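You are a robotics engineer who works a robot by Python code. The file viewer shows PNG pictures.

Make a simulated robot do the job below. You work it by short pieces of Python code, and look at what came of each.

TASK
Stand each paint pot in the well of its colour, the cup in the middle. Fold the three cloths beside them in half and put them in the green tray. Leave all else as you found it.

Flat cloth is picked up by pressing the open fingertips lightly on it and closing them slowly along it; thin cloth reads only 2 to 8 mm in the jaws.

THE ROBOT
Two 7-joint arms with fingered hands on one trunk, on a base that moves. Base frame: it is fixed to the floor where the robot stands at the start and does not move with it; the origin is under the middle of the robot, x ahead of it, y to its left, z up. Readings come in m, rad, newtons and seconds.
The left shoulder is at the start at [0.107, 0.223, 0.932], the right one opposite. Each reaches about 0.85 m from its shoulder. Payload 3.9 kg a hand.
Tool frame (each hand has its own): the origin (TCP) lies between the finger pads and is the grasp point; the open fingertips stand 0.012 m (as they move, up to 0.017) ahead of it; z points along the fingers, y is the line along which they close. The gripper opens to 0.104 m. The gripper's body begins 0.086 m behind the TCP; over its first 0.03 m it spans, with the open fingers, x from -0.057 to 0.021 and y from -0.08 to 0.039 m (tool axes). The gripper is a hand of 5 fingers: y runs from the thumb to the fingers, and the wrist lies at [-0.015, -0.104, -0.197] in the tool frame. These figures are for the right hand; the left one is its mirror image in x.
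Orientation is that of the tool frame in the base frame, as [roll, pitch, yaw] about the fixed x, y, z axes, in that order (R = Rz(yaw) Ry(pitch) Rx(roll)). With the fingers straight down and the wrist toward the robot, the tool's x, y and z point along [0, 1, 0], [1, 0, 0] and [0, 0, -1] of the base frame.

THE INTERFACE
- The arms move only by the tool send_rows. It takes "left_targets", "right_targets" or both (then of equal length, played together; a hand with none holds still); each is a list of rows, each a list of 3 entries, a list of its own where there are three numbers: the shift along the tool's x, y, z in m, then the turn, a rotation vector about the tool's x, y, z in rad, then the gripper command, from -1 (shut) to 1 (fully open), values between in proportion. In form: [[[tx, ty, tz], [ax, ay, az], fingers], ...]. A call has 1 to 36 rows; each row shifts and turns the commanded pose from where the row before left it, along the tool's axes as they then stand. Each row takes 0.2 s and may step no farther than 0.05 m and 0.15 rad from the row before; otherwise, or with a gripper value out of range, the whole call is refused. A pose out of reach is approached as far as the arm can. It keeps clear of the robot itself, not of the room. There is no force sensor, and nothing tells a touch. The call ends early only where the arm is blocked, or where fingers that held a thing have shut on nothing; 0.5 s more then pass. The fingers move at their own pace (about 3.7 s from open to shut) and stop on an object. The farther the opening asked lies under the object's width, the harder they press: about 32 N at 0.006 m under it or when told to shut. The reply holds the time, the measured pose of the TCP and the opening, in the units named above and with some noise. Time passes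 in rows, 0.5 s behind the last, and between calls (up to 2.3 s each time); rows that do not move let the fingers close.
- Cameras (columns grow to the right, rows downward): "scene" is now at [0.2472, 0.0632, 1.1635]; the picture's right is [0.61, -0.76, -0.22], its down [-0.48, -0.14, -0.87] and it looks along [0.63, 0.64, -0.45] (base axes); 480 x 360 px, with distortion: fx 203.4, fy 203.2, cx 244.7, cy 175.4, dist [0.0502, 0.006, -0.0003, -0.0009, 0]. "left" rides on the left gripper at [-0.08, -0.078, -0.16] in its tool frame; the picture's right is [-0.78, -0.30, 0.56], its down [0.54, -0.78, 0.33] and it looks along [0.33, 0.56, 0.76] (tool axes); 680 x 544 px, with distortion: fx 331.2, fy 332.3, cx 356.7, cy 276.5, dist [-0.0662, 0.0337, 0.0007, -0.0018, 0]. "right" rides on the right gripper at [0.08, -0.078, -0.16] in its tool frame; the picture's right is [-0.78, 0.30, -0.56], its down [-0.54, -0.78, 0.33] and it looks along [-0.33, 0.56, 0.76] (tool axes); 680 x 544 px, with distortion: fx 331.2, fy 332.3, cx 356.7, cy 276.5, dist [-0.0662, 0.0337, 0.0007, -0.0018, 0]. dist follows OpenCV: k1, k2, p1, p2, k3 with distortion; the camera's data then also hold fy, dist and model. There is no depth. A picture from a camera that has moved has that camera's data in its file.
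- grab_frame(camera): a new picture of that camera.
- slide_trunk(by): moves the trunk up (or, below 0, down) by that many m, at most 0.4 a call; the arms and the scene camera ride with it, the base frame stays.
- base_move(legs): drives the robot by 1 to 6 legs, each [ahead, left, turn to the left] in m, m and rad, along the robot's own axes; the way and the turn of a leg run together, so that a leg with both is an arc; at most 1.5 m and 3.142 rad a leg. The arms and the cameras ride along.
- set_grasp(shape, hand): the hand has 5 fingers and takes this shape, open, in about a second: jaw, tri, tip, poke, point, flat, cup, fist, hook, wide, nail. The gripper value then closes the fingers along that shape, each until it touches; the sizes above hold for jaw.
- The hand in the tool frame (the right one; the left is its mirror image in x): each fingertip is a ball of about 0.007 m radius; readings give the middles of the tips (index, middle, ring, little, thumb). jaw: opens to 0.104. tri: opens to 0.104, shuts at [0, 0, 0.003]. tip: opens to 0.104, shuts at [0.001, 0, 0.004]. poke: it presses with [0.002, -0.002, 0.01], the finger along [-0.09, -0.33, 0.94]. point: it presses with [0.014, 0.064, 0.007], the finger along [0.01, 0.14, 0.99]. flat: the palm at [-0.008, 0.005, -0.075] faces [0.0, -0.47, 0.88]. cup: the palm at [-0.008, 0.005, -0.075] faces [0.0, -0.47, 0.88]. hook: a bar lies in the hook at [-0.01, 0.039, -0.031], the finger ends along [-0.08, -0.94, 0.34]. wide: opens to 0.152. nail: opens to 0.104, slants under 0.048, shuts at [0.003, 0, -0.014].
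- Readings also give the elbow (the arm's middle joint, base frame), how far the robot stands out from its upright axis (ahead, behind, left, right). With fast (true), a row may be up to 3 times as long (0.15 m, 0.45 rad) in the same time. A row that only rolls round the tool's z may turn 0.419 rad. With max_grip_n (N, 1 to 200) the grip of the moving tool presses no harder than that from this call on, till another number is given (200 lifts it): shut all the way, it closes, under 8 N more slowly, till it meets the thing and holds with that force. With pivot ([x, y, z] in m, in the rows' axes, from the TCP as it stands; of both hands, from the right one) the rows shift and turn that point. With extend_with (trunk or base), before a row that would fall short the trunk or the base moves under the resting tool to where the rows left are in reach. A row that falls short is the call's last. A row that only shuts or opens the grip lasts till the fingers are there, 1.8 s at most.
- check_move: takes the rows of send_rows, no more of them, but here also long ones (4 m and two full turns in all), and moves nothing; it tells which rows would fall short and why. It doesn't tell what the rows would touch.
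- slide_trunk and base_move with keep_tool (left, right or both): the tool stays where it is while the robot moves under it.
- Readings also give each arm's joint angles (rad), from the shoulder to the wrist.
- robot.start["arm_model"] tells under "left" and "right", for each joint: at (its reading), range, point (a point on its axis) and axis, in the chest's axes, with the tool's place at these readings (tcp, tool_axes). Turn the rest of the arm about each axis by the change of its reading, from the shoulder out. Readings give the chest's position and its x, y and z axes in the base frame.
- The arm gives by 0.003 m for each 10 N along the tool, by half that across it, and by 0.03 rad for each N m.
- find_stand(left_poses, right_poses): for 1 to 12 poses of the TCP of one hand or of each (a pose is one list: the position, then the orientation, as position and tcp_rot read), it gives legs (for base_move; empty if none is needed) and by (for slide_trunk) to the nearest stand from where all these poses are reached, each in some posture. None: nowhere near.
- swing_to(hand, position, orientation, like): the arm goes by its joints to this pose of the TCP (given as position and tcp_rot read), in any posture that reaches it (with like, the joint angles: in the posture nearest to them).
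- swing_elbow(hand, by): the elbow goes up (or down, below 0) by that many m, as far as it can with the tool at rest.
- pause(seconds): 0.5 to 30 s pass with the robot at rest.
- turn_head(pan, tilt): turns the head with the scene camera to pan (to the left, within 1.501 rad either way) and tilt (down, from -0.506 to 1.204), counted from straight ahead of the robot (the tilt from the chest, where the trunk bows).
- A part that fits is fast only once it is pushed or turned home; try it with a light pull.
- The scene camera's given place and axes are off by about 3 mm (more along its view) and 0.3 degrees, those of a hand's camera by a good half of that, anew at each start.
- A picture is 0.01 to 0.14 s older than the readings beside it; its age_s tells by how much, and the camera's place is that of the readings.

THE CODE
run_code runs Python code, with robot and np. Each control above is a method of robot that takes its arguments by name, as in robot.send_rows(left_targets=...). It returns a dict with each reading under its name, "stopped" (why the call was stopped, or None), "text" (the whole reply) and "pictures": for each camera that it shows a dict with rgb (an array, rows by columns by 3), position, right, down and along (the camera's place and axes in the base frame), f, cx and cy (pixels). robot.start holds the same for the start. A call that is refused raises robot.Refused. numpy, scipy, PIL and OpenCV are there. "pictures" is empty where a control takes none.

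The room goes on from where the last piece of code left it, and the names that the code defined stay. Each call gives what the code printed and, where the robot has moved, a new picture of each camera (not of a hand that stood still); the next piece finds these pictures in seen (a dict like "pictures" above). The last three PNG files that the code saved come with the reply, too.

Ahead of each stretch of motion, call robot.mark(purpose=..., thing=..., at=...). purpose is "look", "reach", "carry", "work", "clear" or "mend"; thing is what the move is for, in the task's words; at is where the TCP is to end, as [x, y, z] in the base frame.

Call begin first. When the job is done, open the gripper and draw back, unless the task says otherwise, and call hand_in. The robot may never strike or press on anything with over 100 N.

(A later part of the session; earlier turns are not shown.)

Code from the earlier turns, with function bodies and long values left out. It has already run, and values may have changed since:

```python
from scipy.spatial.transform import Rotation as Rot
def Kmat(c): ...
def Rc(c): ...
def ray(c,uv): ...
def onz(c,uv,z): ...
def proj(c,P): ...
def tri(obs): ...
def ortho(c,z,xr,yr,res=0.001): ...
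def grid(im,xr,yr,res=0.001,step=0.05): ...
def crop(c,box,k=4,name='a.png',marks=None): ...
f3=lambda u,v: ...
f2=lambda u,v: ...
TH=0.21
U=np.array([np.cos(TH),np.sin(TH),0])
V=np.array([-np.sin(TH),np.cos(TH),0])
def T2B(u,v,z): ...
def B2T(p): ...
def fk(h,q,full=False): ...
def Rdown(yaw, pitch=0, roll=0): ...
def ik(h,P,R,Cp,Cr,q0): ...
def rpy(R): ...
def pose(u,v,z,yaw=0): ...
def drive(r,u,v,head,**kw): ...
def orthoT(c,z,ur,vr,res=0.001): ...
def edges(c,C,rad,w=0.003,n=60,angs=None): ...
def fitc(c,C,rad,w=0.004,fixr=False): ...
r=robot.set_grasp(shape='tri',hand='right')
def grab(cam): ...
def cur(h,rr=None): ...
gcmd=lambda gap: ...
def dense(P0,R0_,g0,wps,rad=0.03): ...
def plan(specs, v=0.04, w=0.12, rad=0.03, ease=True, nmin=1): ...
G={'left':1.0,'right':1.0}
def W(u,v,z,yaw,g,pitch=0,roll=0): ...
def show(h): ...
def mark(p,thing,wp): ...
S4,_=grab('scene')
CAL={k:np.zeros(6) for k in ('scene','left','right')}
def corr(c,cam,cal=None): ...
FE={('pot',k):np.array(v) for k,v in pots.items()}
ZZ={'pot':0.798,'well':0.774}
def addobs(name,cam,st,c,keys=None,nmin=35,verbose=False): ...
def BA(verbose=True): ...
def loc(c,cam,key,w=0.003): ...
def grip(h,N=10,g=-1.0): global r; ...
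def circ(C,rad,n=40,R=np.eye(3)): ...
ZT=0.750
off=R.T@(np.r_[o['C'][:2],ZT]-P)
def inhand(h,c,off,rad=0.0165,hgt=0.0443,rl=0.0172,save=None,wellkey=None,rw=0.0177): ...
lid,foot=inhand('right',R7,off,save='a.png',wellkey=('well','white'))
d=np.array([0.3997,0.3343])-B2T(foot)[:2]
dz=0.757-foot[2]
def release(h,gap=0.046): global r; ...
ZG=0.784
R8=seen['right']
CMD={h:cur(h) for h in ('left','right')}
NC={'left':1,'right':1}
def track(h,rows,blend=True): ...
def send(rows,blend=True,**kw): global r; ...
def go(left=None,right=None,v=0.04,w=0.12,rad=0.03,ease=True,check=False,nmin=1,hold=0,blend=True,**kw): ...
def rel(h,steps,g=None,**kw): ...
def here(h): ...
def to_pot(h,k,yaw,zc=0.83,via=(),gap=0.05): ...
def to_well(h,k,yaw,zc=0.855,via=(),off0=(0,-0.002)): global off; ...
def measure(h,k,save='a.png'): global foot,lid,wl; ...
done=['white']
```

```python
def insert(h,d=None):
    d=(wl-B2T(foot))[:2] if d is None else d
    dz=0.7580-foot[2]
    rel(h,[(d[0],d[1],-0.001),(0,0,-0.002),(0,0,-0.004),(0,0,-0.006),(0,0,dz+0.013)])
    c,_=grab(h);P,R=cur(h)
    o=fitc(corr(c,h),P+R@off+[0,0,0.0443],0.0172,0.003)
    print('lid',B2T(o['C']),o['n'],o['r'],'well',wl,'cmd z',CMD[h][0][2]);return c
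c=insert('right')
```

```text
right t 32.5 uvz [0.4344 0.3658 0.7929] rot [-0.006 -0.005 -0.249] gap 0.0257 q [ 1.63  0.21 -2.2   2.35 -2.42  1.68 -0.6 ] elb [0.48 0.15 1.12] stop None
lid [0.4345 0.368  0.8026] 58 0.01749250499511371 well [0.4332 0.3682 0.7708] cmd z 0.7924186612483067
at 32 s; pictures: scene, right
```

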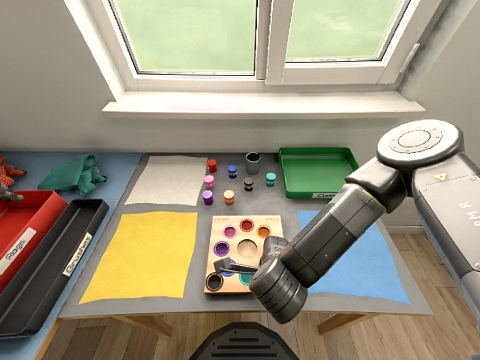

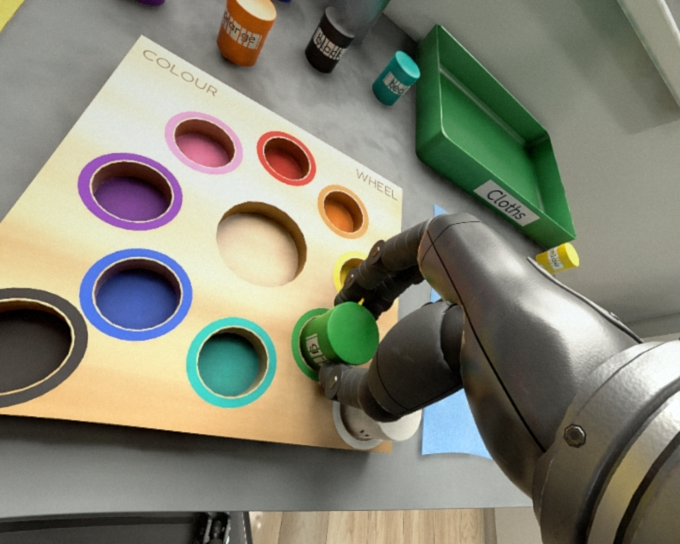

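```python
crop(c,(310,200,480,400),6,'a.png')
def tool_pt(c,h,uv,x):
    P,R=cur(h);cc=corr(c,h);o=R.T@(cc['position']-P);d=R.T@ray(cc,uv);return o+d*(x-o[0])/d[0]
for uv in [(430,245),(445,232),(377,253),(351,278),(343,305),(430,298)]: print(uv,tool_pt(c,'right',uv,0.014),tool_pt(c,'right',uv,0.008))
print(tool_pt(c,'right',(430,298),-0.02),tool_pt(c,'right',(430,298),-0.025))
```

```text
(430, 245) [ 0.014   0.0211 -0.0742] [ 0.008   0.0302 -0.0663]
(445, 232) [ 0.014   0.0242 -0.0823] [ 0.008   0.0336 -0.0751]
(377, 253) [ 0.014   0.0406 -0.0277] [ 0.008   0.0515 -0.0155]
(351, 278) [ 0.014   0.0316 -0.0055] [0.008  0.0417 0.0087]
(343, 305) [ 0.014   0.0106 -0.009 ] [0.008  0.0188 0.0049]
(430, 298) [ 0.014  -0.0097 -0.0815] [ 0.008  -0.0034 -0.0743]
[-0.02    0.0261 -0.0403] [-0.025   0.0314 -0.0343]
at 32 s; pictures: a.png
```

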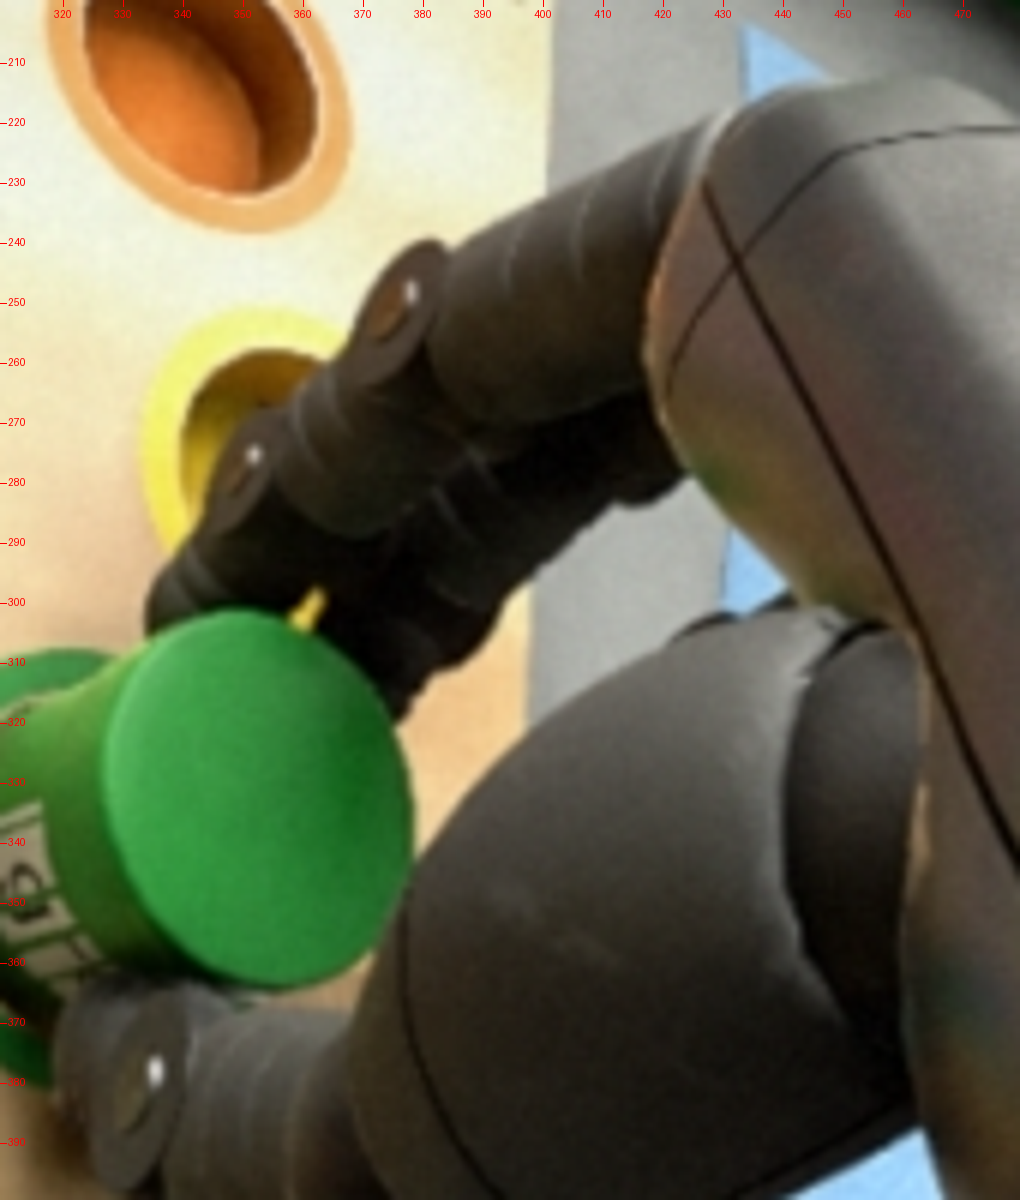

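```python
def release(h,k,gap=0.046):
    mark('clear',k+' paint pot',CMD[h][0]+[0,0,0.04])
    send({h+'_targets':[[[0,0,0],[0,0,0],gcmd(gap)]]},False);done.append(k)
def center_and_grip(h,k):
    c,_=grab(h);o=loc(c,h,('pot',k));P,R=cur(h)
    e=R.T@(T2B(*o[0])-P);print(k,o,'in tool',e*1000)
    assert o[1]>30 and np.linalg.norm(e[:2])<0.004
    grip(h);assert 0.02<r[h+'_finger_gap']<0.036
    return e[:2]
release('right','green')
to_pot('right','teal',0.0,zc=0.835)
e=center_and_grip('right','teal')
to_well('right','teal',0.0,zc=0.848,off0=(e[0]*0.7,e[1]*0.5-0.0007))
c=measure('right','teal')
```

```text
right t 34.2 uvz [0.4342 0.3658 0.7928] rot [-0.006 -0.005 -0.249] gap 0.0455 q [ 1.63  0.21 -2.2   2.35 -2.42  1.68 -0.6 ] elb [0.48 0.15 1.12] stop None
right t 37.9 uvz [0.7497 0.3285 0.7838] rot [-0.     0.002 -0.001] gap 0.049 q [ 1.67  0.33 -2.15  1.33 -2.16  0.76 -1.71] elb [0.47 0.11 1.14] stop None
teal (array([0.7491, 0.3292, 0.7941]), 51, np.float64(0.0174)) in tool [  0.6327  -0.5793 -10.2778]
right t 39.9 uvz [0.7496 0.3284 0.7836] rot [-0.     0.002 -0.001] gap 0.0265 q [ 1.67  0.33 -2.15  1.33 -2.16  0.76 -1.71] elb [0.47 0.11 1.14] stop None
[[0.0082, 0.0182, 0.0042], [-0.0094, 0.0162, 0.0044], [-0.0249, -0.0085, -0.0609], [-0.0368, -0.0082, -0.067], [0.0, -0.0245, 0.0023]]
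right t 44.0 uvz [0.4126 0.419  0.8096] rot [ 0.002  0.002 -0.001] gap 0.0253 q [ 1.68  0.08 -2.15  2.36 -2.42  1.62 -0.7 ] elb [0.49 0.19 1.14] stop None
pred [0.4116 0.4195 0.776 ] lid [0.4123 0.42   0.8203] 47 0.0174 foot [0.4123 0.4205 0.776 ] 33
nbrs [0.388  0.3368 0.3565 0.7492 0.2588 0.5966] own (array([0.4121, 0.4204, 0.7708]), 46, np.float64(0.0235)) map [0.4115 0.4203 0.7708]
corr mm [-0.4061  0.3577] [[0.0082, 0.0182, 0.0042], [-0.0094, 0.0162, 0.0044], [-0.0245, -0.0042, -0.0655], [-0.0372, -0.0058, -0.0713], [0.0016, -0.0238, 0.0033]]
at 44 s; pictures: scene, right, a.png
```

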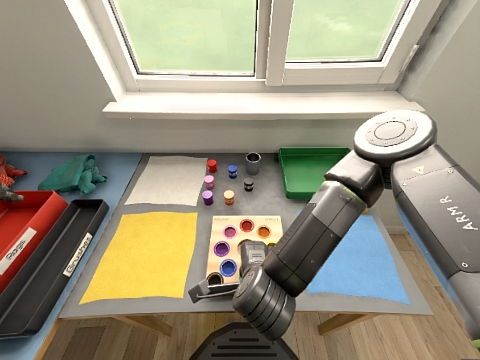

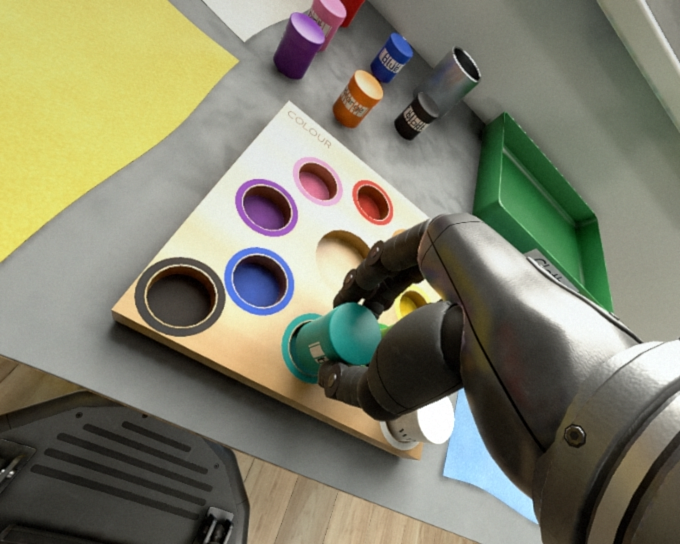

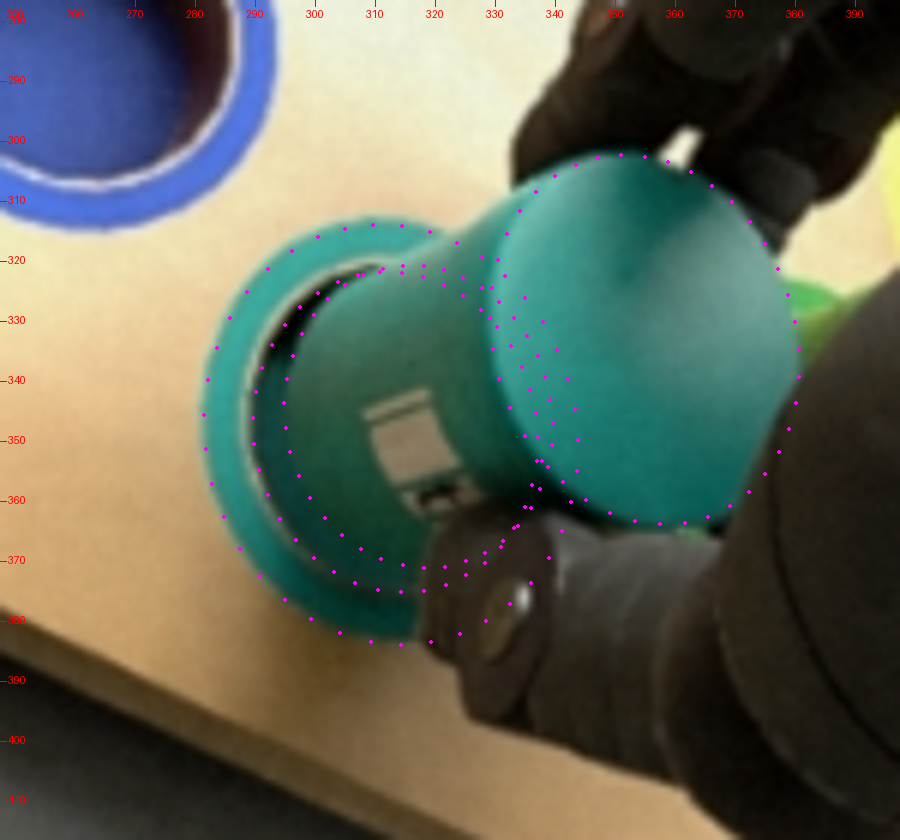

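```python
def insert(h,d=None):
    d=(wl-B2T(foot))[:2] if d is None else d
    assert np.linalg.norm(d)<0.005
    dz=0.7580-foot[2]
    rel(h,[(d[0],d[1],-0.001),(0,0,-0.002),(0,0,-0.004),(0,0,-0.006),(0,0,dz+0.013)])
    c,_=grab(h);P,R=cur(h)
    o=fitc(corr(c,h),P+R@off+[0,0,0.0443],0.0172,0.003)
    l=B2T(o['C']);print('lid',l,o['n'],o['r'],'well',wl,'cmd z',CMD[h][0][2])
    assert np.linalg.norm((l-wl)[:2])<0.003 and l[2]<0.8045 and o['n']>30, 'seat?'
    return c
c=insert('right')
release('right','teal')
to_pot('right','orange',0.1,zc=0.835)
e=center_and_grip('right','orange')
to_well('right','orange',0.1,zc=0.835,off0=(e[0]*0.7,e[1]*0.5-0.0004))
c=measure('right','orange')
```

```text
right t 45.3 uvz [0.4124 0.4194 0.7922] rot [ 0.002  0.    -0.001] gap 0.0253 q [ 1.64  0.07 -2.2   2.33 -2.47  1.61 -0.69] elb [0.49 0.2  1.13] stop None
lid [0.4121 0.4205 0.8029] 48 0.01740970652025326 well [0.4119 0.4209 0.7708] cmd z 0.7914662488436731
right t 47.1 uvz [0.4121 0.4195 0.7923] rot [ 0.002  0.002 -0.001] gap 0.0452 q [ 1.64  0.07 -2.2   2.33 -2.47  1.61 -0.69] elb [0.49 0.2  1.13] stop None
right t 50.5 uvz [0.6658 0.4817 0.7841] rot [-0.     0.002  0.102] gap 0.0478 q [ 1.62  0.09 -2.05  1.45 -2.27  1.01 -1.5 ] elb [0.49 0.19 1.12] stop None
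orange (array([0.6659, 0.4824, 0.7941]), 51, np.float64(0.0174)) in tool [ 0.7204  0.1418 -9.9789]
right t 52.5 uvz [0.6658 0.4818 0.7842] rot [-0.001  0.004  0.104] gap 0.0275 q [ 1.62  0.09 -2.05  1.45 -2.27  1.01 -1.5 ] elb [0.49 0.19 1.12] stop None
[[0.0085, 0.0194, 0.0043], [-0.009, 0.0177, 0.0029], [-0.0244, -0.0072, -0.0608], [-0.0358, -0.0081, -0.0672], [-0.0003, -0.0239, 0.003]]
right t 55.4 uvz [0.5386 0.3683 0.8102] rot [0.001 0.004 0.102] gap 0.0265 q [ 1.71  0.47 -2.12  2.16 -2.51  1.23 -1.24] elb [0.46 0.07 1.15] stop None
pred [0.5381 0.3688 0.776 ] lid [0.5386 0.3706 0.8203] 51 0.0173 foot [0.5367 0.3704 0.776 ] 21
nbrs [ 0.0831  0.7683  0.0163  0.7803 -0.0115  0.7759] own (array([0.5385, 0.3687, 0.7708]), 45, np.float64(0.0237)) map [0.5382 0.3683 0.7708]
corr mm [ 1.4969 -1.3492] [[0.0085, 0.0194, 0.0043], [-0.0096, 0.0173, 0.0037], [-0.0247, -0.0035, -0.0655], [-0.0369, -0.006, -0.0707], [-0.0003, -0.0239, 0.003]]
at 55 s; pictures: scene, right, a.png
```

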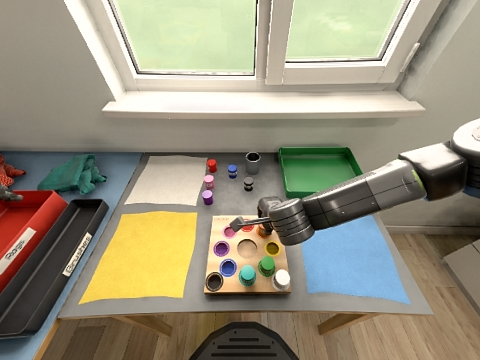

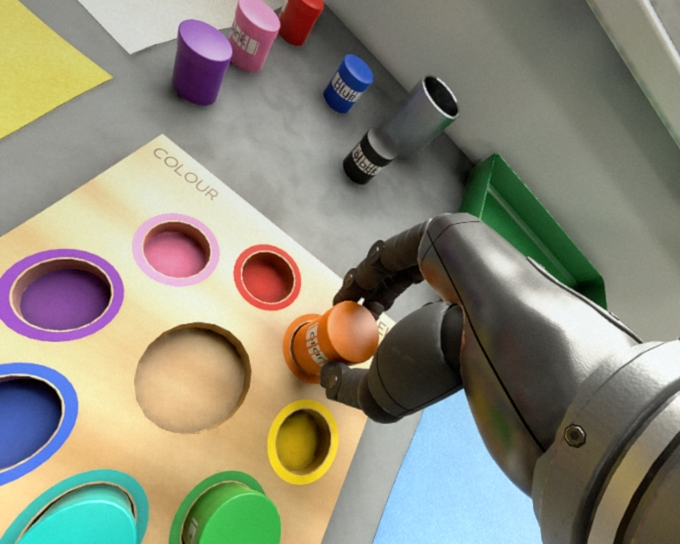

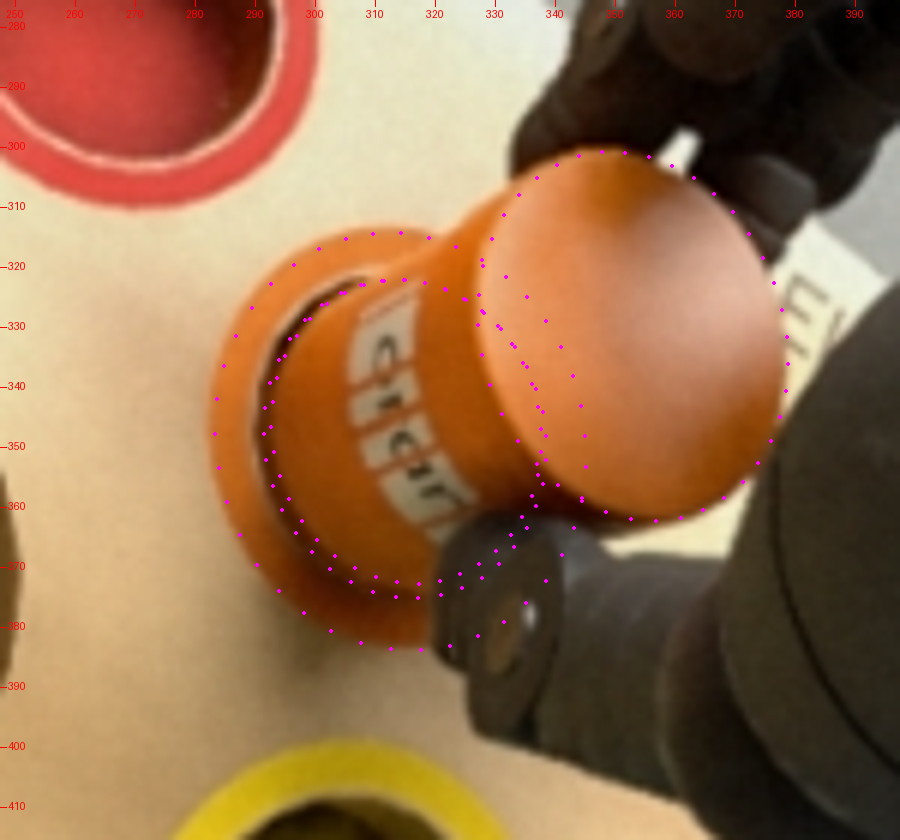

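```python
c=insert('right',np.array([0.0007,-0.0016]))
u0,v0,z0,y0=here('right');u,v,_=B2T(FE[('pot','yellow')]);print(u,v)
for yaw in (-1.4,1.4):
    go(right=[W(u0,v0,0.835,y0,0),W(u,v,0.835,yaw,0),W(u,v,ZG,yaw,0),W(u,v,0.85,yaw,0),W(0.4858,0.3465,0.85,yaw,0),W(0.4858,0.3465,0.79,yaw,0)],check=True,w=0.14)
# tray corners from calibrated views
crop(S4,(270,135,385,220),10,'a.png')
```

```text
right t 56.7 uvz [0.5395 0.3668 0.7933] rot [0.002 0.002 0.104] gap 0.0272 q [ 1.67  0.46 -2.14  2.13 -2.56  1.22 -1.23] elb [0.46 0.07 1.14] stop None
lid [0.5394 0.3692 0.8034] 56 0.017349750643821382 well [0.5382 0.369  0.7708] cmd z 0.7920517651644999
0.6386194609490453 0.01923347382896479
26 every row is in reach
right 
25 right hand would fall short: row 7, 8, 9, 10, 11, 12 (row 7: joint 3, 7 at its end (1 is at the shoulder); short by 0.014 m and 0.052 rad; another posture of the arm reaches the last pose; with extend_with the robot looks for a place from which the rows are in reach)
right
at 57 s; pictures: scene, right, a.png
```

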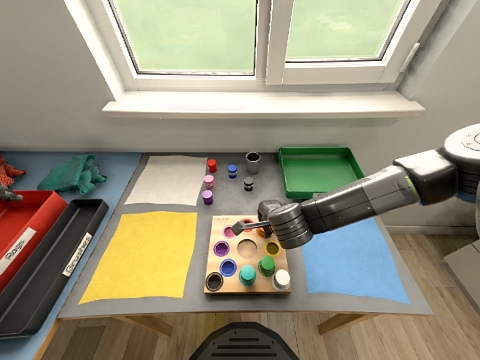

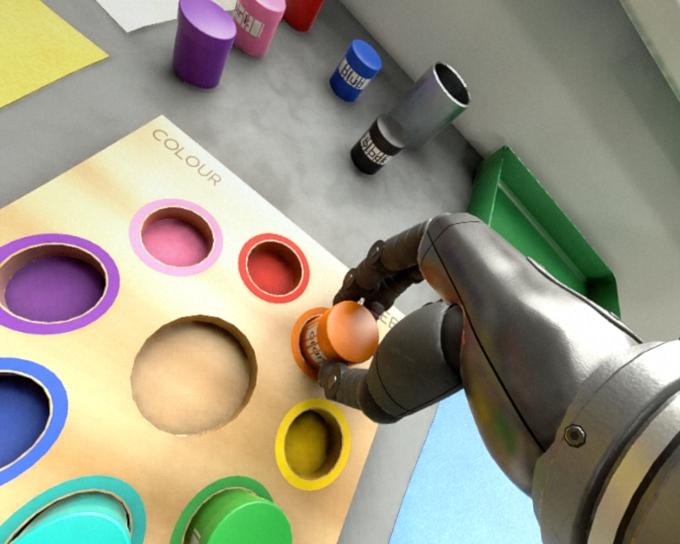

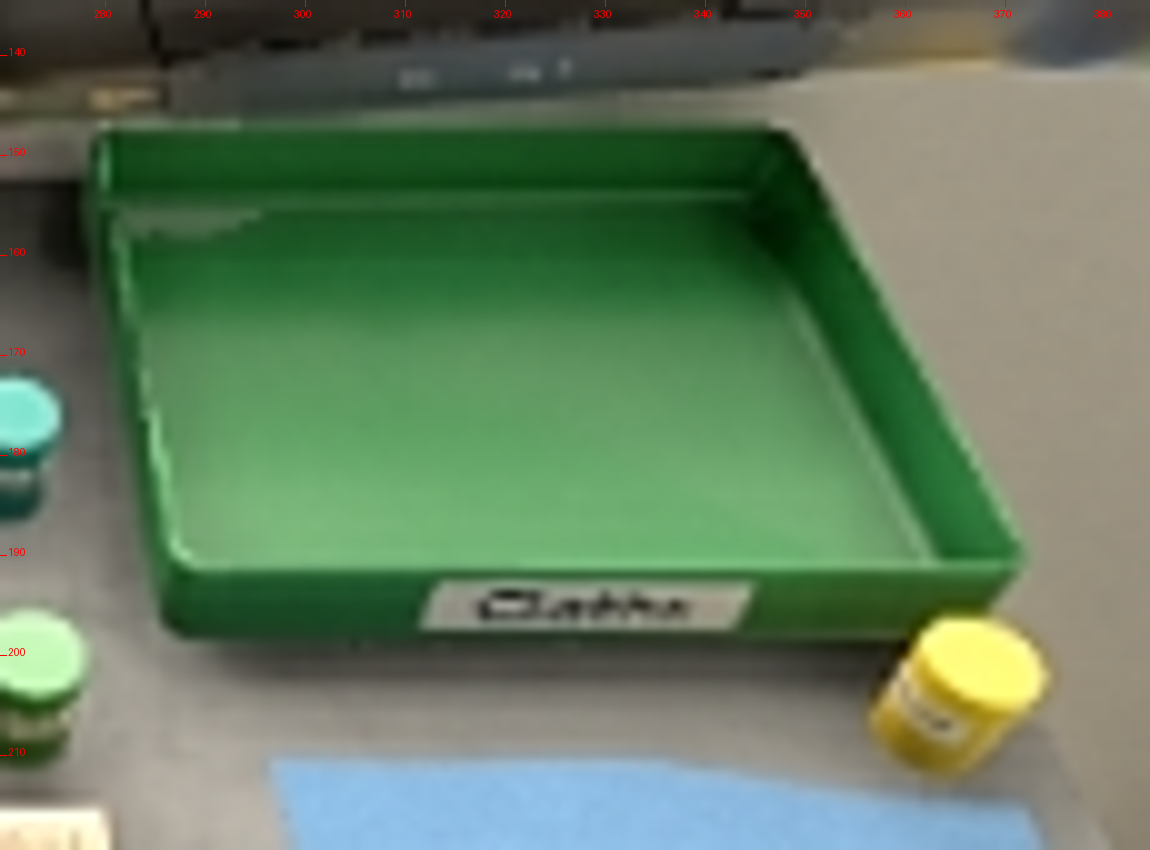

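```python
release('right','orange')
u0,v0,z0,y0=here('right');u,v,_=B2T(FE[('pot','yellow')]);g=gcmd(0.05);yaw=-1.5
mark('reach','yellow paint pot',W(u,v,ZG,yaw,g))
go(right=[W(u0,v0,0.84,y0,G['right']),W(u,v,0.84,yaw,g),W(u,v,0.814,yaw,g)],rad=0.022,v=0.035,w=0.14)
c,_=grab('right');o=loc(c,'right',('pot','yellow'));print(o)
```

```text
right t 58.3 uvz [0.5395 0.3665 0.7925] rot [0.002 0.002 0.102] gap 0.0462 q [ 1.67  0.46 -2.14  2.13 -2.56  1.22 -1.23] elb [0.46 0.07 1.14] stop None
right t 62.0 uvz [0.6391 0.019  0.8143] rot [ 0.    -0.002 -1.497] gap 0.0498 q [ 1.72  0.84 -2.09  1.54 -2.03  1.51 -0.85] elb [ 0.39 -0.03  1.14] stop None
(array([0.6374, 0.0196, 0.7941]), 58, np.float64(0.0178))
at 62 s; pictures: scene, right
```

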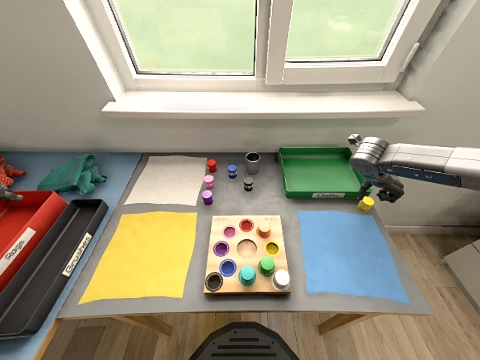

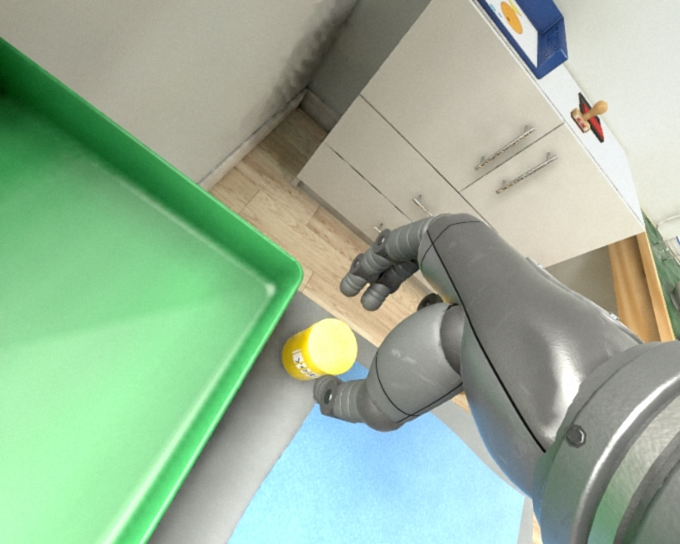

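```python
RY=c
u,v,_=o[0];FE[('pot','yellow')]=T2B(*o[0])
go(right=[W(u,v,ZG,yaw,g)],v=0.02)
e=center_and_grip('right','yellow')
to_well('right','yellow',-1.3,zc=0.84,off0=(e[0]*0.7+0.0005,e[1]*0.5-0.0004))
c=measure('right','yellow')
```

```text
right t 62.8 uvz [0.638  0.0198 0.7837] rot [-0.002 -0.002 -1.495] gap 0.0498 q [ 1.65  0.82 -2.1   1.5  -2.05  1.46 -0.82] elb [ 0.39 -0.02  1.13] stop None
yellow (array([0.6374, 0.0194, 0.7941]), 49, np.float64(0.0177)) in tool [ -0.5539   0.3844 -10.377 ]
right t 64.8 uvz [0.6379 0.0197 0.7842] rot [ 0.    -0.002 -1.495] gap 0.0267 q [ 1.65  0.82 -2.1   1.5  -2.05  1.47 -0.82] elb [ 0.39 -0.02  1.13] stop None
[[0.0083, 0.0177, 0.0047], [-0.0093, 0.0194, 0.0039], [-0.0251, -0.0066, -0.061], [-0.0361, -0.0062, -0.0666], [-0.0004, -0.0233, 0.0032]]
right t 68.0 uvz [0.486  0.3459 0.8102] rot [ 0.001 -0.004 -1.298] gap 0.025 q [ 1.7   0.14 -2.07  1.94 -1.72  1.74 -0.04] elb [0.49 0.18 1.15] stop None
pred [0.4861 0.346  0.776 ] lid [0.4855 0.3451 0.8203] 49 0.0176 foot [0.4853 0.3453 0.776 ] 40
nbrs [-0.9447 -0.1412] own (array([0.4847, 0.3461, 0.7708]), 45, np.float64(0.0237)) map [0.4858 0.3463 0.7708]
corr mm [-0.433   0.8662] [[0.0083, 0.0177, 0.0047], [-0.0093, 0.0194, 0.0039], [-0.0248, -0.0043, -0.0651], [-0.0366, -0.0059, -0.0694], [-0.0004, -0.0233, 0.0032]]
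at 68 s; pictures: scene, right, a.png
```

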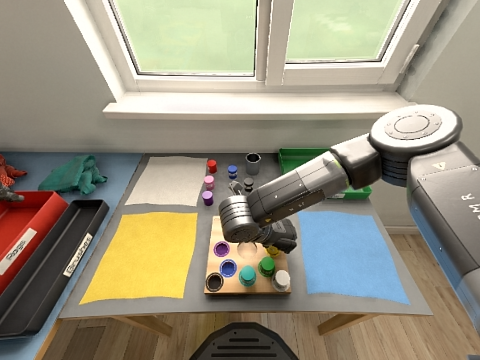

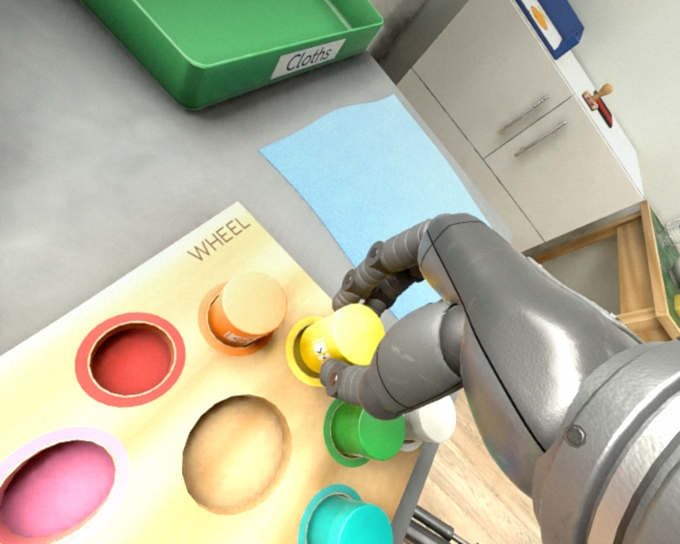

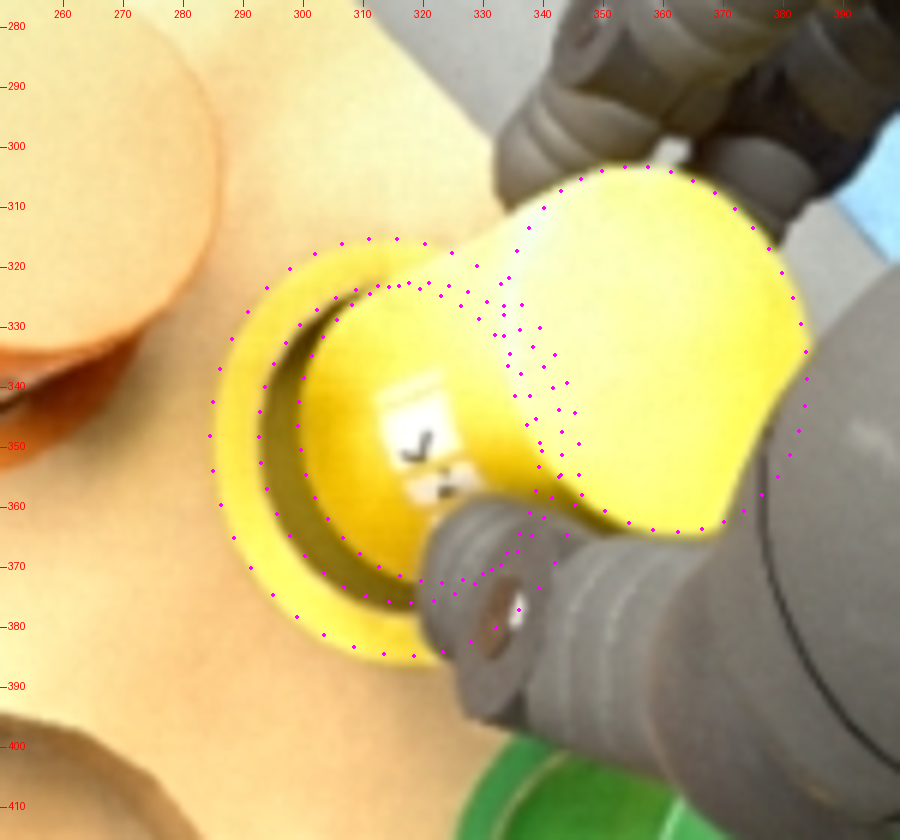

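```python
c=insert('right')
release('right','yellow')
mark('reach','black paint pot',FE[('pot','black')])
r=robot.set_grasp(shape='tri',hand='left')
CMD['left']=cur('left');print(here('left'),r['left_joint angles'],r['chest position'])
u,v,_=B2T(FE[('pot','black')]);g=gcmd(0.05)
u0,v0,z0,y0=here('right')
wr=[W(u0,v0,0.845,y0,G['right']),W(0.52,0.2,0.87,-0.7,g),W(0.56,0.12,0.88,0.0,g)]
wl_=[W(0.53,0.78,0.94,0.1,g),W(u-0.05,v+0.08,0.88,0.4,g),W(u,v,0.86,0.5,g)]
go(left=wl_,right=wr,check=True)
go(left=wl_+[W(u,v,ZG,0.5,g),W(u,v,0.835,0.5,g),W(0.3995,0.5062,0.835,0.5,g),W(0.3995,0.5062,0.79,0.5,g)],check=True,v=0.05)
```

```text
right t 69.4 uvz [0.4855 0.3466 0.7925] rot [ 0.    -0.002 -1.298] gap 0.025 q [ 1.66  0.13 -2.09  1.91 -1.75  1.72 -0.03] elb [0.49 0.18 1.14] stop None
lid [0.4849 0.3458 0.8026] 49 0.017624548704128017 well [0.4849 0.3462 0.7708] cmd z 0.7920547710034438
right t 71.1 uvz [0.4855 0.3475 0.792 ] rot [ 0.    -0.002 -1.298] gap 0.046 q [ 1.66  0.13 -2.09  1.91 -1.75  1.72 -0.03] elb [0.49 0.18 1.14] stop None
(np.float64(0.46810016525676534), np.float64(0.9345511196754243), np.float64(0.9682), np.float64(-0.0077995121026462715)) [-1.152, 1.194, 1.426, 2.063, 1.464, -1.154, 0.127] [0.0275, 0.4485, 1.1413]
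20 left hand would fall short: row 11, 12, 13, 14, 15, 16, 17, 18, 19, 20 (row 11: joint 1, 2 at its end (1 is at the shoulder); short by 0.007 m and 0.0 rad; another posture of the arm reaches the last pose; with extend_with the robot looks for a place from which the rows are in reach)
left 
23 left hand would fall short: row 9, 10, 11, 12, 13, 14, 18, 19, 20, 21, 22 (row 9: joint 1, 2 at its end (1 is at the shoulder); short by 0.016 m and 0.017 rad; another posture of the arm reaches the last pose; with extend_with the robot looks for a place from which the rows are in reach)
left
at 72 s; pictures: scene, right
```

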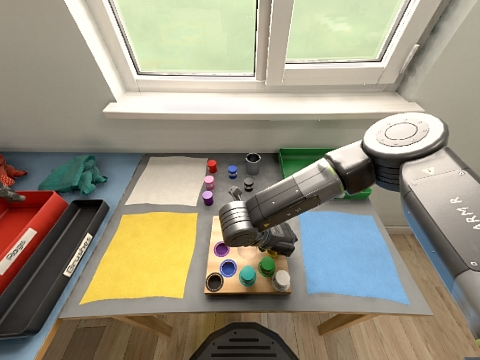

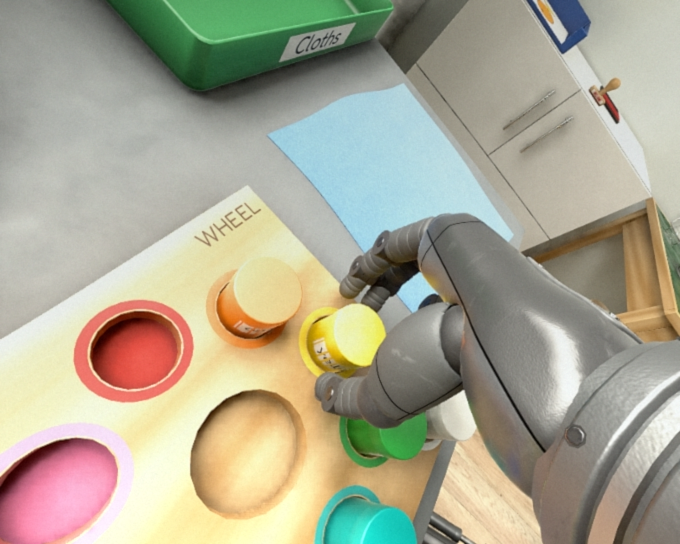

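```python
Cp=np.array(r['chest position']);Cr=np.array(r['chest axes']).T
qa=np.array(r['left_joint angles'])
for tgt in [W(0.66,0.55,0.9,0.3,0),W(0.70,0.46,0.9,0.4,0)]:
  for seed in ([1.7,0.2,2.1,1.7,2.3,-1.3,1.2],[1.7,0.2,2.1,1.7,2.3,1.3,1.2],[1.2,0.2,1.4,1.7,2.3,-1.3,1.2]):
    q,err,mg,el=ik('left',tgt[0],tgt[1],Cp,Cr,np.array(seed));print(np.round(q,2),round(err,4),round(mg,2),B2T(el))
q,err,mg,el=ik('left',tgt[0],tgt[1],Cp,Cr,np.array([1.7,0.2,2.1,1.7,2.3,-1.3,1.2]))
for t in np.linspace(0,1,11):
    P,RR,pts=fk('left',qa+(q-qa)*t,True);print(round(t,1),B2T(Cp+Cr@P),B2T(Cp+Cr@pts[3]),B2T(Cp+Cr@pts[5]))
```

```text
[ 2.16 -0.4   2.57  1.54  1.52  0.63  2.31] 0.1051 0.0 [0.4326 0.5343 1.2766]
[ 2.16 -0.4   2.57  1.54  1.52  0.63  2.31] 0.1051 0.0 [0.4326 0.5343 1.2766]
[ 1.5   0.58 -1.53  1.83  0.8  -1.56  1.56] 0.0 0.45 [0.4431 0.8148 1.1005]
[ 1.45 -0.4   2.57  0.03  2.86 -1.13  1.11] 0.144 0.0 [0.4568 0.5342 1.0673]
[ 1.97 -0.4   2.57  1.02  1.04  0.7   3.  ] 0.127 0.0 [0.4534 0.5342 1.2237]
[ 1.45 -0.4   2.57  0.03  2.86 -1.13  1.11] 0.144 0.0 [0.4568 0.5342 1.0673]
0.0 [0.4659 0.9332 0.97  ] [0.0665 0.9662 1.1007] [0.3617 0.9485 1.1673]
0.1 [0.4536 1.0202 1.0703] [0.0389 0.9463 1.0517] [0.2801 1.0381 1.2104]
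0.2 [0.3857 1.1025 1.1369] [0.0351 0.9187 0.9904] [0.1679 1.1067 1.1875]
0.3 [0.286  1.1704 1.1401] [0.0586 0.884  0.9279] [0.0704 1.1406 1.0887]
0.4 [0.1939 1.2117 1.0667] [0.1082 0.8431 0.8757] [0.0327 1.1307 0.9344]
0.5 [0.1537 1.2129 0.9289] [0.1777 0.7969 0.844 ] [0.0813 1.0743 0.769 ]
0.6 [0.1982 1.1631 0.7667] [0.2575 0.7467 0.8397] [0.2123 0.9753 0.6459]
0.7 [0.3316 1.0573 0.6374] [0.3357 0.6939 0.8648] [0.3927 0.8441 0.6078]
0.8 [0.5222 0.8997 0.5951] [0.4007 0.6399 0.9166] [0.5708 0.6953 0.6719]
0.9 [0.7098 0.7041 0.6674] [0.443  0.5861 0.9877] [0.6948 0.5452 0.8241]
1.0 [0.8275 0.4929 0.8419] [0.4568 0.5342 1.0673] [0.7298 0.4096 1.0251]
at 72 s; pictures: none, as the robot has not moved
```

```python
for tgt in [W(0.66,0.55,0.92,0.3,0),W(0.70,0.46,0.9,0.4,0)]:
  for seed in ([1.5,0.58,-1.53,1.83,0.8,-1.56,1.56],):
    q,err,mg,el=ik('left',tgt[0],tgt[1],Cp,Cr,np.array(seed));print(np.round(q,2),round(err,4),round(mg,2),B2T(el))
    for t in np.linspace(0,1,11):
        P,RR,pts=fk('left',qa+(q-qa)*t,True);print(round(t,1),B2T(Cp+Cr@P),B2T(Cp+Cr@pts[3]),B2T(Cp+Cr@pts[5]))
```

```text
[ 1.69  0.58 -1.71  1.84  0.94 -1.47  1.64] 0.0 0.53 [0.446  0.8138 1.1521]
0.0 [0.4659 0.9332 0.97  ] [0.0665 0.9662 1.1007] [0.3617 0.9485 1.1673]
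0.1 [0.4641 0.9203 0.9275] [0.0679 0.9585 1.0584] [0.3637 0.9552 1.1243]
0.2 [0.4771 0.8846 0.8879] [0.0851 0.9485 1.015 ] [0.3809 0.9446 1.0807]
0.3 [0.5023 0.8288 0.8589] [0.1184 0.9361 0.9766] [0.4129 0.915  1.045 ]
0.4 [0.5327 0.7589 0.8453] [0.1659 0.9215 0.9491] [0.4543 0.8674 1.0245]
0.5 [0.5605 0.6835 0.8464] [0.2232 0.905  0.9374] [0.4964 0.8053 1.0227]
0.6 [0.5807 0.6127 0.8568] [0.2846 0.8872 0.9449] [0.5301 0.7352 1.0371]
0.7 [0.5939 0.5567 0.8696] [0.3437 0.8685 0.9723] [0.5499 0.6648 1.0605]
0.8 [0.6065 0.5242 0.881 ] [0.3938 0.8497 1.0184] [0.5564 0.6026 1.0844]
0.9 [0.627  0.5212 0.8941] [0.4294 0.8313 1.08  ] [0.5555 0.5567 1.1031]
1.0 [0.66 0.55 0.92] [0.446  0.8138 1.1521] [0.5557 0.5335 1.1172]
[ 1.66  0.24 -1.73  1.48  0.96 -1.49  1.72] 0.0 0.51 [0.483  0.71   1.1421]
0.0 [0.4659 0.9332 0.97  ] [0.0665 0.9662 1.1007] [0.3617 0.9485 1.1673]
0.1 [0.4554 0.9357 0.9176] [0.0594 0.9542 1.0527] [0.3556 0.9707 1.1147]
0.2 [0.4641 0.9048 0.8621] [0.0723 0.9381 1.    ] [0.3688 0.9694 1.054 ]
0.3 [0.4919 0.8422 0.8171] [0.1065 0.9178 0.9512] [0.405  0.9401 0.9984]
0.4 [0.5305 0.7556 0.7929] [0.1597 0.8936 0.9148] [0.4589 0.8831 0.9622]
0.5 [0.5669 0.6574 0.7917] [0.2266 0.8661 0.8976] [0.5177 0.8035 0.9538]
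0.6 [0.592  0.5626 0.8061] [0.2992 0.836  0.9042] [0.5664 0.7103 0.9722]
0.7 [0.606  0.4865 0.8245] [0.3687 0.8045 0.9355] [0.5946 0.6155 1.0069]
0.8 [0.6198 0.4411 0.84  ] [0.4266 0.7724 0.9892] [0.6019 0.5312 1.0439]
0.9 [0.6487 0.4326 0.8586] [0.4663 0.7406 1.0603] [0.5982 0.4681 1.0736]
1.0 [0.7  0.46 0.9 ] [0.483  0.71   1.1421] [0.5979 0.4332 1.0972]
at 72 s; pictures: none, as the robot has not moved
```

```python
u0,v0,z0,y0=here('right');gC=gcmd(0.074)
mark('clear','yellow paint pot',W(0.6,0.1,0.88,0.1,0))
go(right=[W(u0,v0,0.845,y0,G['right']),W(0.6,0.1,0.88,0.1,gC)],w=0.14)
tgt=W(0.66,0.54,0.94,0.35,0)
q,err,mg,el=ik('left',tgt[0],tgt[1],Cp,Cr,np.array([1.69,0.58,-1.71,1.84,0.94,-1.47,1.64]));print(q,err)
mark('reach','black paint pot',FE[('pot','black')])
r=robot.swing_to(hand='left',position=[float(a) for a in tgt[0]],orientation=[float(a) for a in rpy(tgt[1])],like=[float(a) for a in q])
CMD['left']=(tgt[0],tgt[1]);NC['left']=3;show('left');print(r['chest position'])
```

```text
right t 76.1 uvz [0.5997 0.1001 0.8791] rot [-0.     0.002  0.1  ] gap 0.0742 q [ 1.97  1.27 -2.16  2.02 -2.11  0.8  -2.26] elb [ 0.27 -0.1   1.16] stop None
[ 1.7793  0.526  -1.7559  1.8167  1.0179 -1.4946  1.7001] 9.195410204820239e-07
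left t 83.0 uvz [0.66   0.5403 0.9404] rot [ 0.    -0.002  0.35 ] gap 0.102 q [ 1.78  0.54 -1.74  1.83  1.01 -1.51  1.7 ] elb [0.45 0.8  1.18] stop None
[0.03, 0.4451, 1.1399]
at 83 s; pictures: scene, right, left
```

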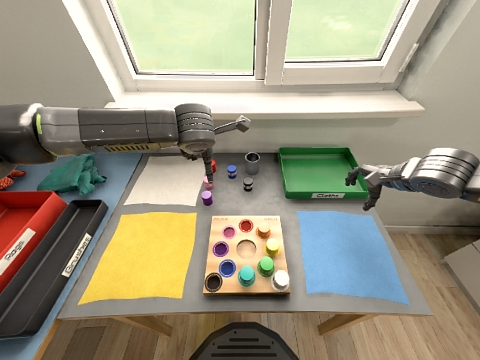

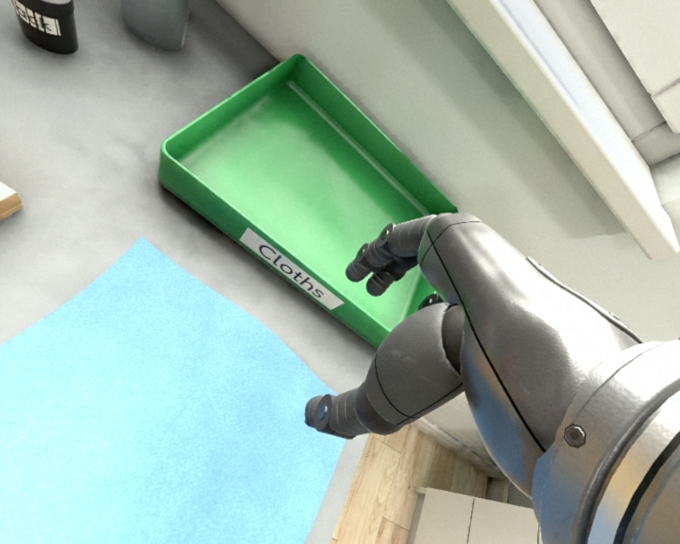

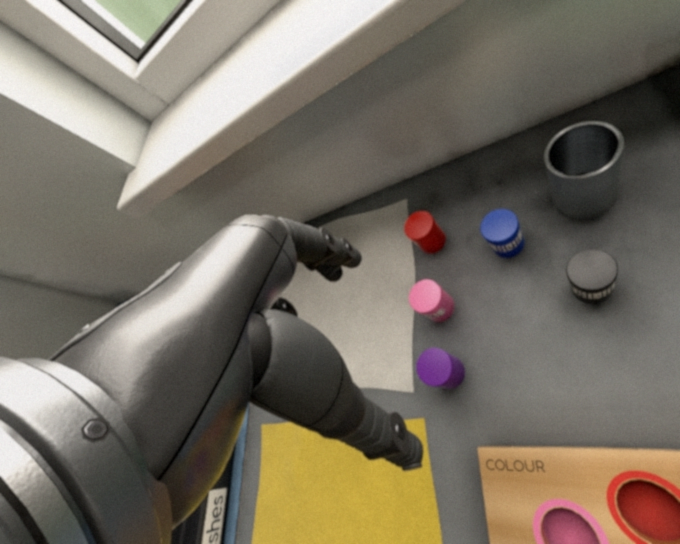

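```python
print(r['robot x, y, heading'])
L5,_=grab('left');RP=seen['right'];S5,_=grab('scene')
left_keys=lambda:[k for k in FE if k[1] not in done]
addobs('L5','left',1,L5,keys=left_keys(),verbose=True)
info=BA(False);print(ZZ,CAL['left']*1000)
u,v,_=B2T(FE[('pot','black')]);g=gcmd(0.05);G['left']=g
go(left=[W(u-0.01,v+0.02,0.865,0.5,g),W(u,v,0.82,0.5,g)],nmin=8)
L6,_=grab('left')
addobs('L6','left',1,L6,keys=left_keys(),verbose=True)
info=BA(False);print(ZZ,CAL['left']*1000,CAL['right']*1000)
print(loc(L6,'left',('pot','black')),B2T(FE[('pot','black')]))
```

```text
[0.0374, 0.4467, 0.203]
L5 ('pot', 'red') [0.8228 0.558  0.7941] 56 0.0177
L5 ('pot', 'pink') [0.7371 0.559  0.7941] 57 0.0177
L5 ('pot', 'blue') [0.7925 0.4744 0.7941] 57 0.0175
L5 ('pot', 'purple') [0.6652 0.5567 0.7941] 58 0.0176
L5 ('pot', 'black') [0.7274 0.4122 0.7941] 60 0.0171
{'pot': np.float64(0.7943487904814557), 'well': np.float64(0.7711255420495338)} [-1.1741 -0.6623  3.7096 -1.983   1.2301 -1.6477]
left t 84.9 uvz [0.7271 0.4126 0.8198] rot [ 0.005 -0.003  0.502] gap 0.0488 q [ 1.54  0.   -1.82  1.13  0.92 -1.4   1.79] elb [0.49 0.63 1.1 ] stop None
L6 ('pot', 'black') [0.7275 0.4126 0.7943] 55 0.0174
{'pot': np.float64(0.7944359831353688), 'well': np.float64(0.7712105023145215)} [-1.1001 -0.6414  3.6941 -2.0363  1.1171 -1.6362] [ 0.1905  1.4564 -0.9777 -1.2876  1.5396 -2.4062]
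(array([0.7275, 0.4125, 0.7944]), 55, np.float64(0.0174)) [0.7275 0.4124 0.7944]
at 85 s; pictures: scene, left
```

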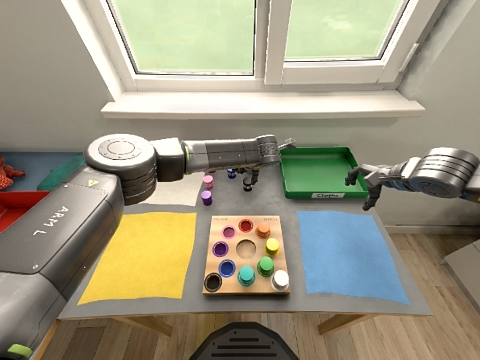

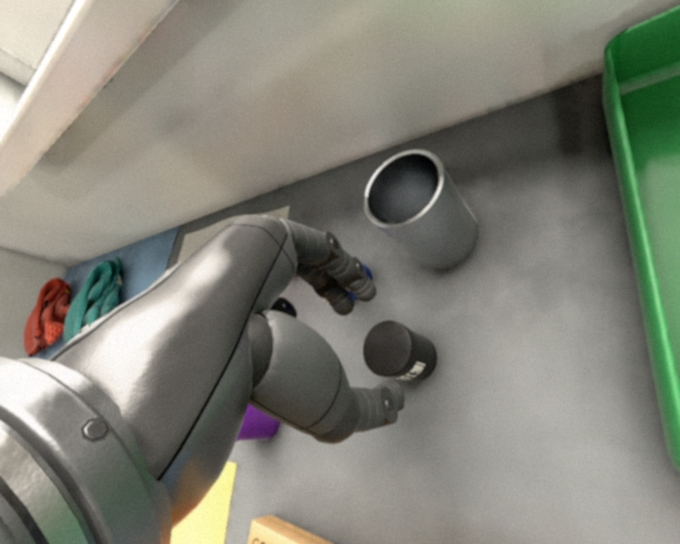

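```python
u,v,_=loc(L6,'left',('pot','black'))[0]
go(left=[W(u,v,ZG,0.5,g)],v=0.02)
e=center_and_grip('left','black')
to_well('left','black',0.5,zc=0.829,off0=(e[0]*0.7-0.0005,e[1]*0.5-0.0004))
c=measure('left','black')
```

```text
left t 85.8 uvz [0.7275 0.4124 0.7838] rot [-0.002  0.001  0.502] gap 0.0488 q [ 1.47 -0.01 -1.84  1.07  0.88 -1.35  1.8 ] elb [0.48 0.63 1.08] stop None
black (array([0.7275, 0.412 , 0.7944]), 46, np.float64(0.0174)) in tool [ -0.4524  -0.1518 -10.6349]
left t 87.6 uvz [0.7276 0.4125 0.7835] rot [-0.002  0.001  0.502] gap 0.0278 q [ 1.47 -0.01 -1.84  1.07  0.88 -1.35  1.8 ] elb [0.48 0.63 1.08] stop None
[[-0.0085, 0.0188, 0.0045], [0.0095, 0.0211, 0.0047], [0.0255, -0.0073, -0.0601], [0.036, -0.0076, -0.0659], [-0.0009, -0.0222, 0.0025]]
left t 91.3 uvz [0.399  0.5077 0.8099] rot [-0.002 -0.     0.502] gap 0.0275 q [ 1.52  0.2  -2.07  2.42  0.88 -1.93  2.81] elb [0.48 0.7  1.09] stop None
pred [0.399  0.5067 0.7764] lid [0.3988 0.5077 0.8207] 41 0.0174 foot [0.3988 0.5038 0.7764] 40
nbrs [0.5722 0.5938 0.6155 1.0765] own (array([0.3999, 0.5067, 0.7712]), 43, np.float64(0.0228)) map [0.3993 0.5063 0.7712]
corr mm [1.0177 3.3394] [[-0.0085, 0.0188, 0.0045], [0.0089, 0.0198, 0.0045], [0.0251, -0.0044, -0.0664], [0.0364, -0.0051, -0.0702], [-0.0009, -0.0222, 0.0025]]
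at 91 s; pictures: scene, left, a.png
```

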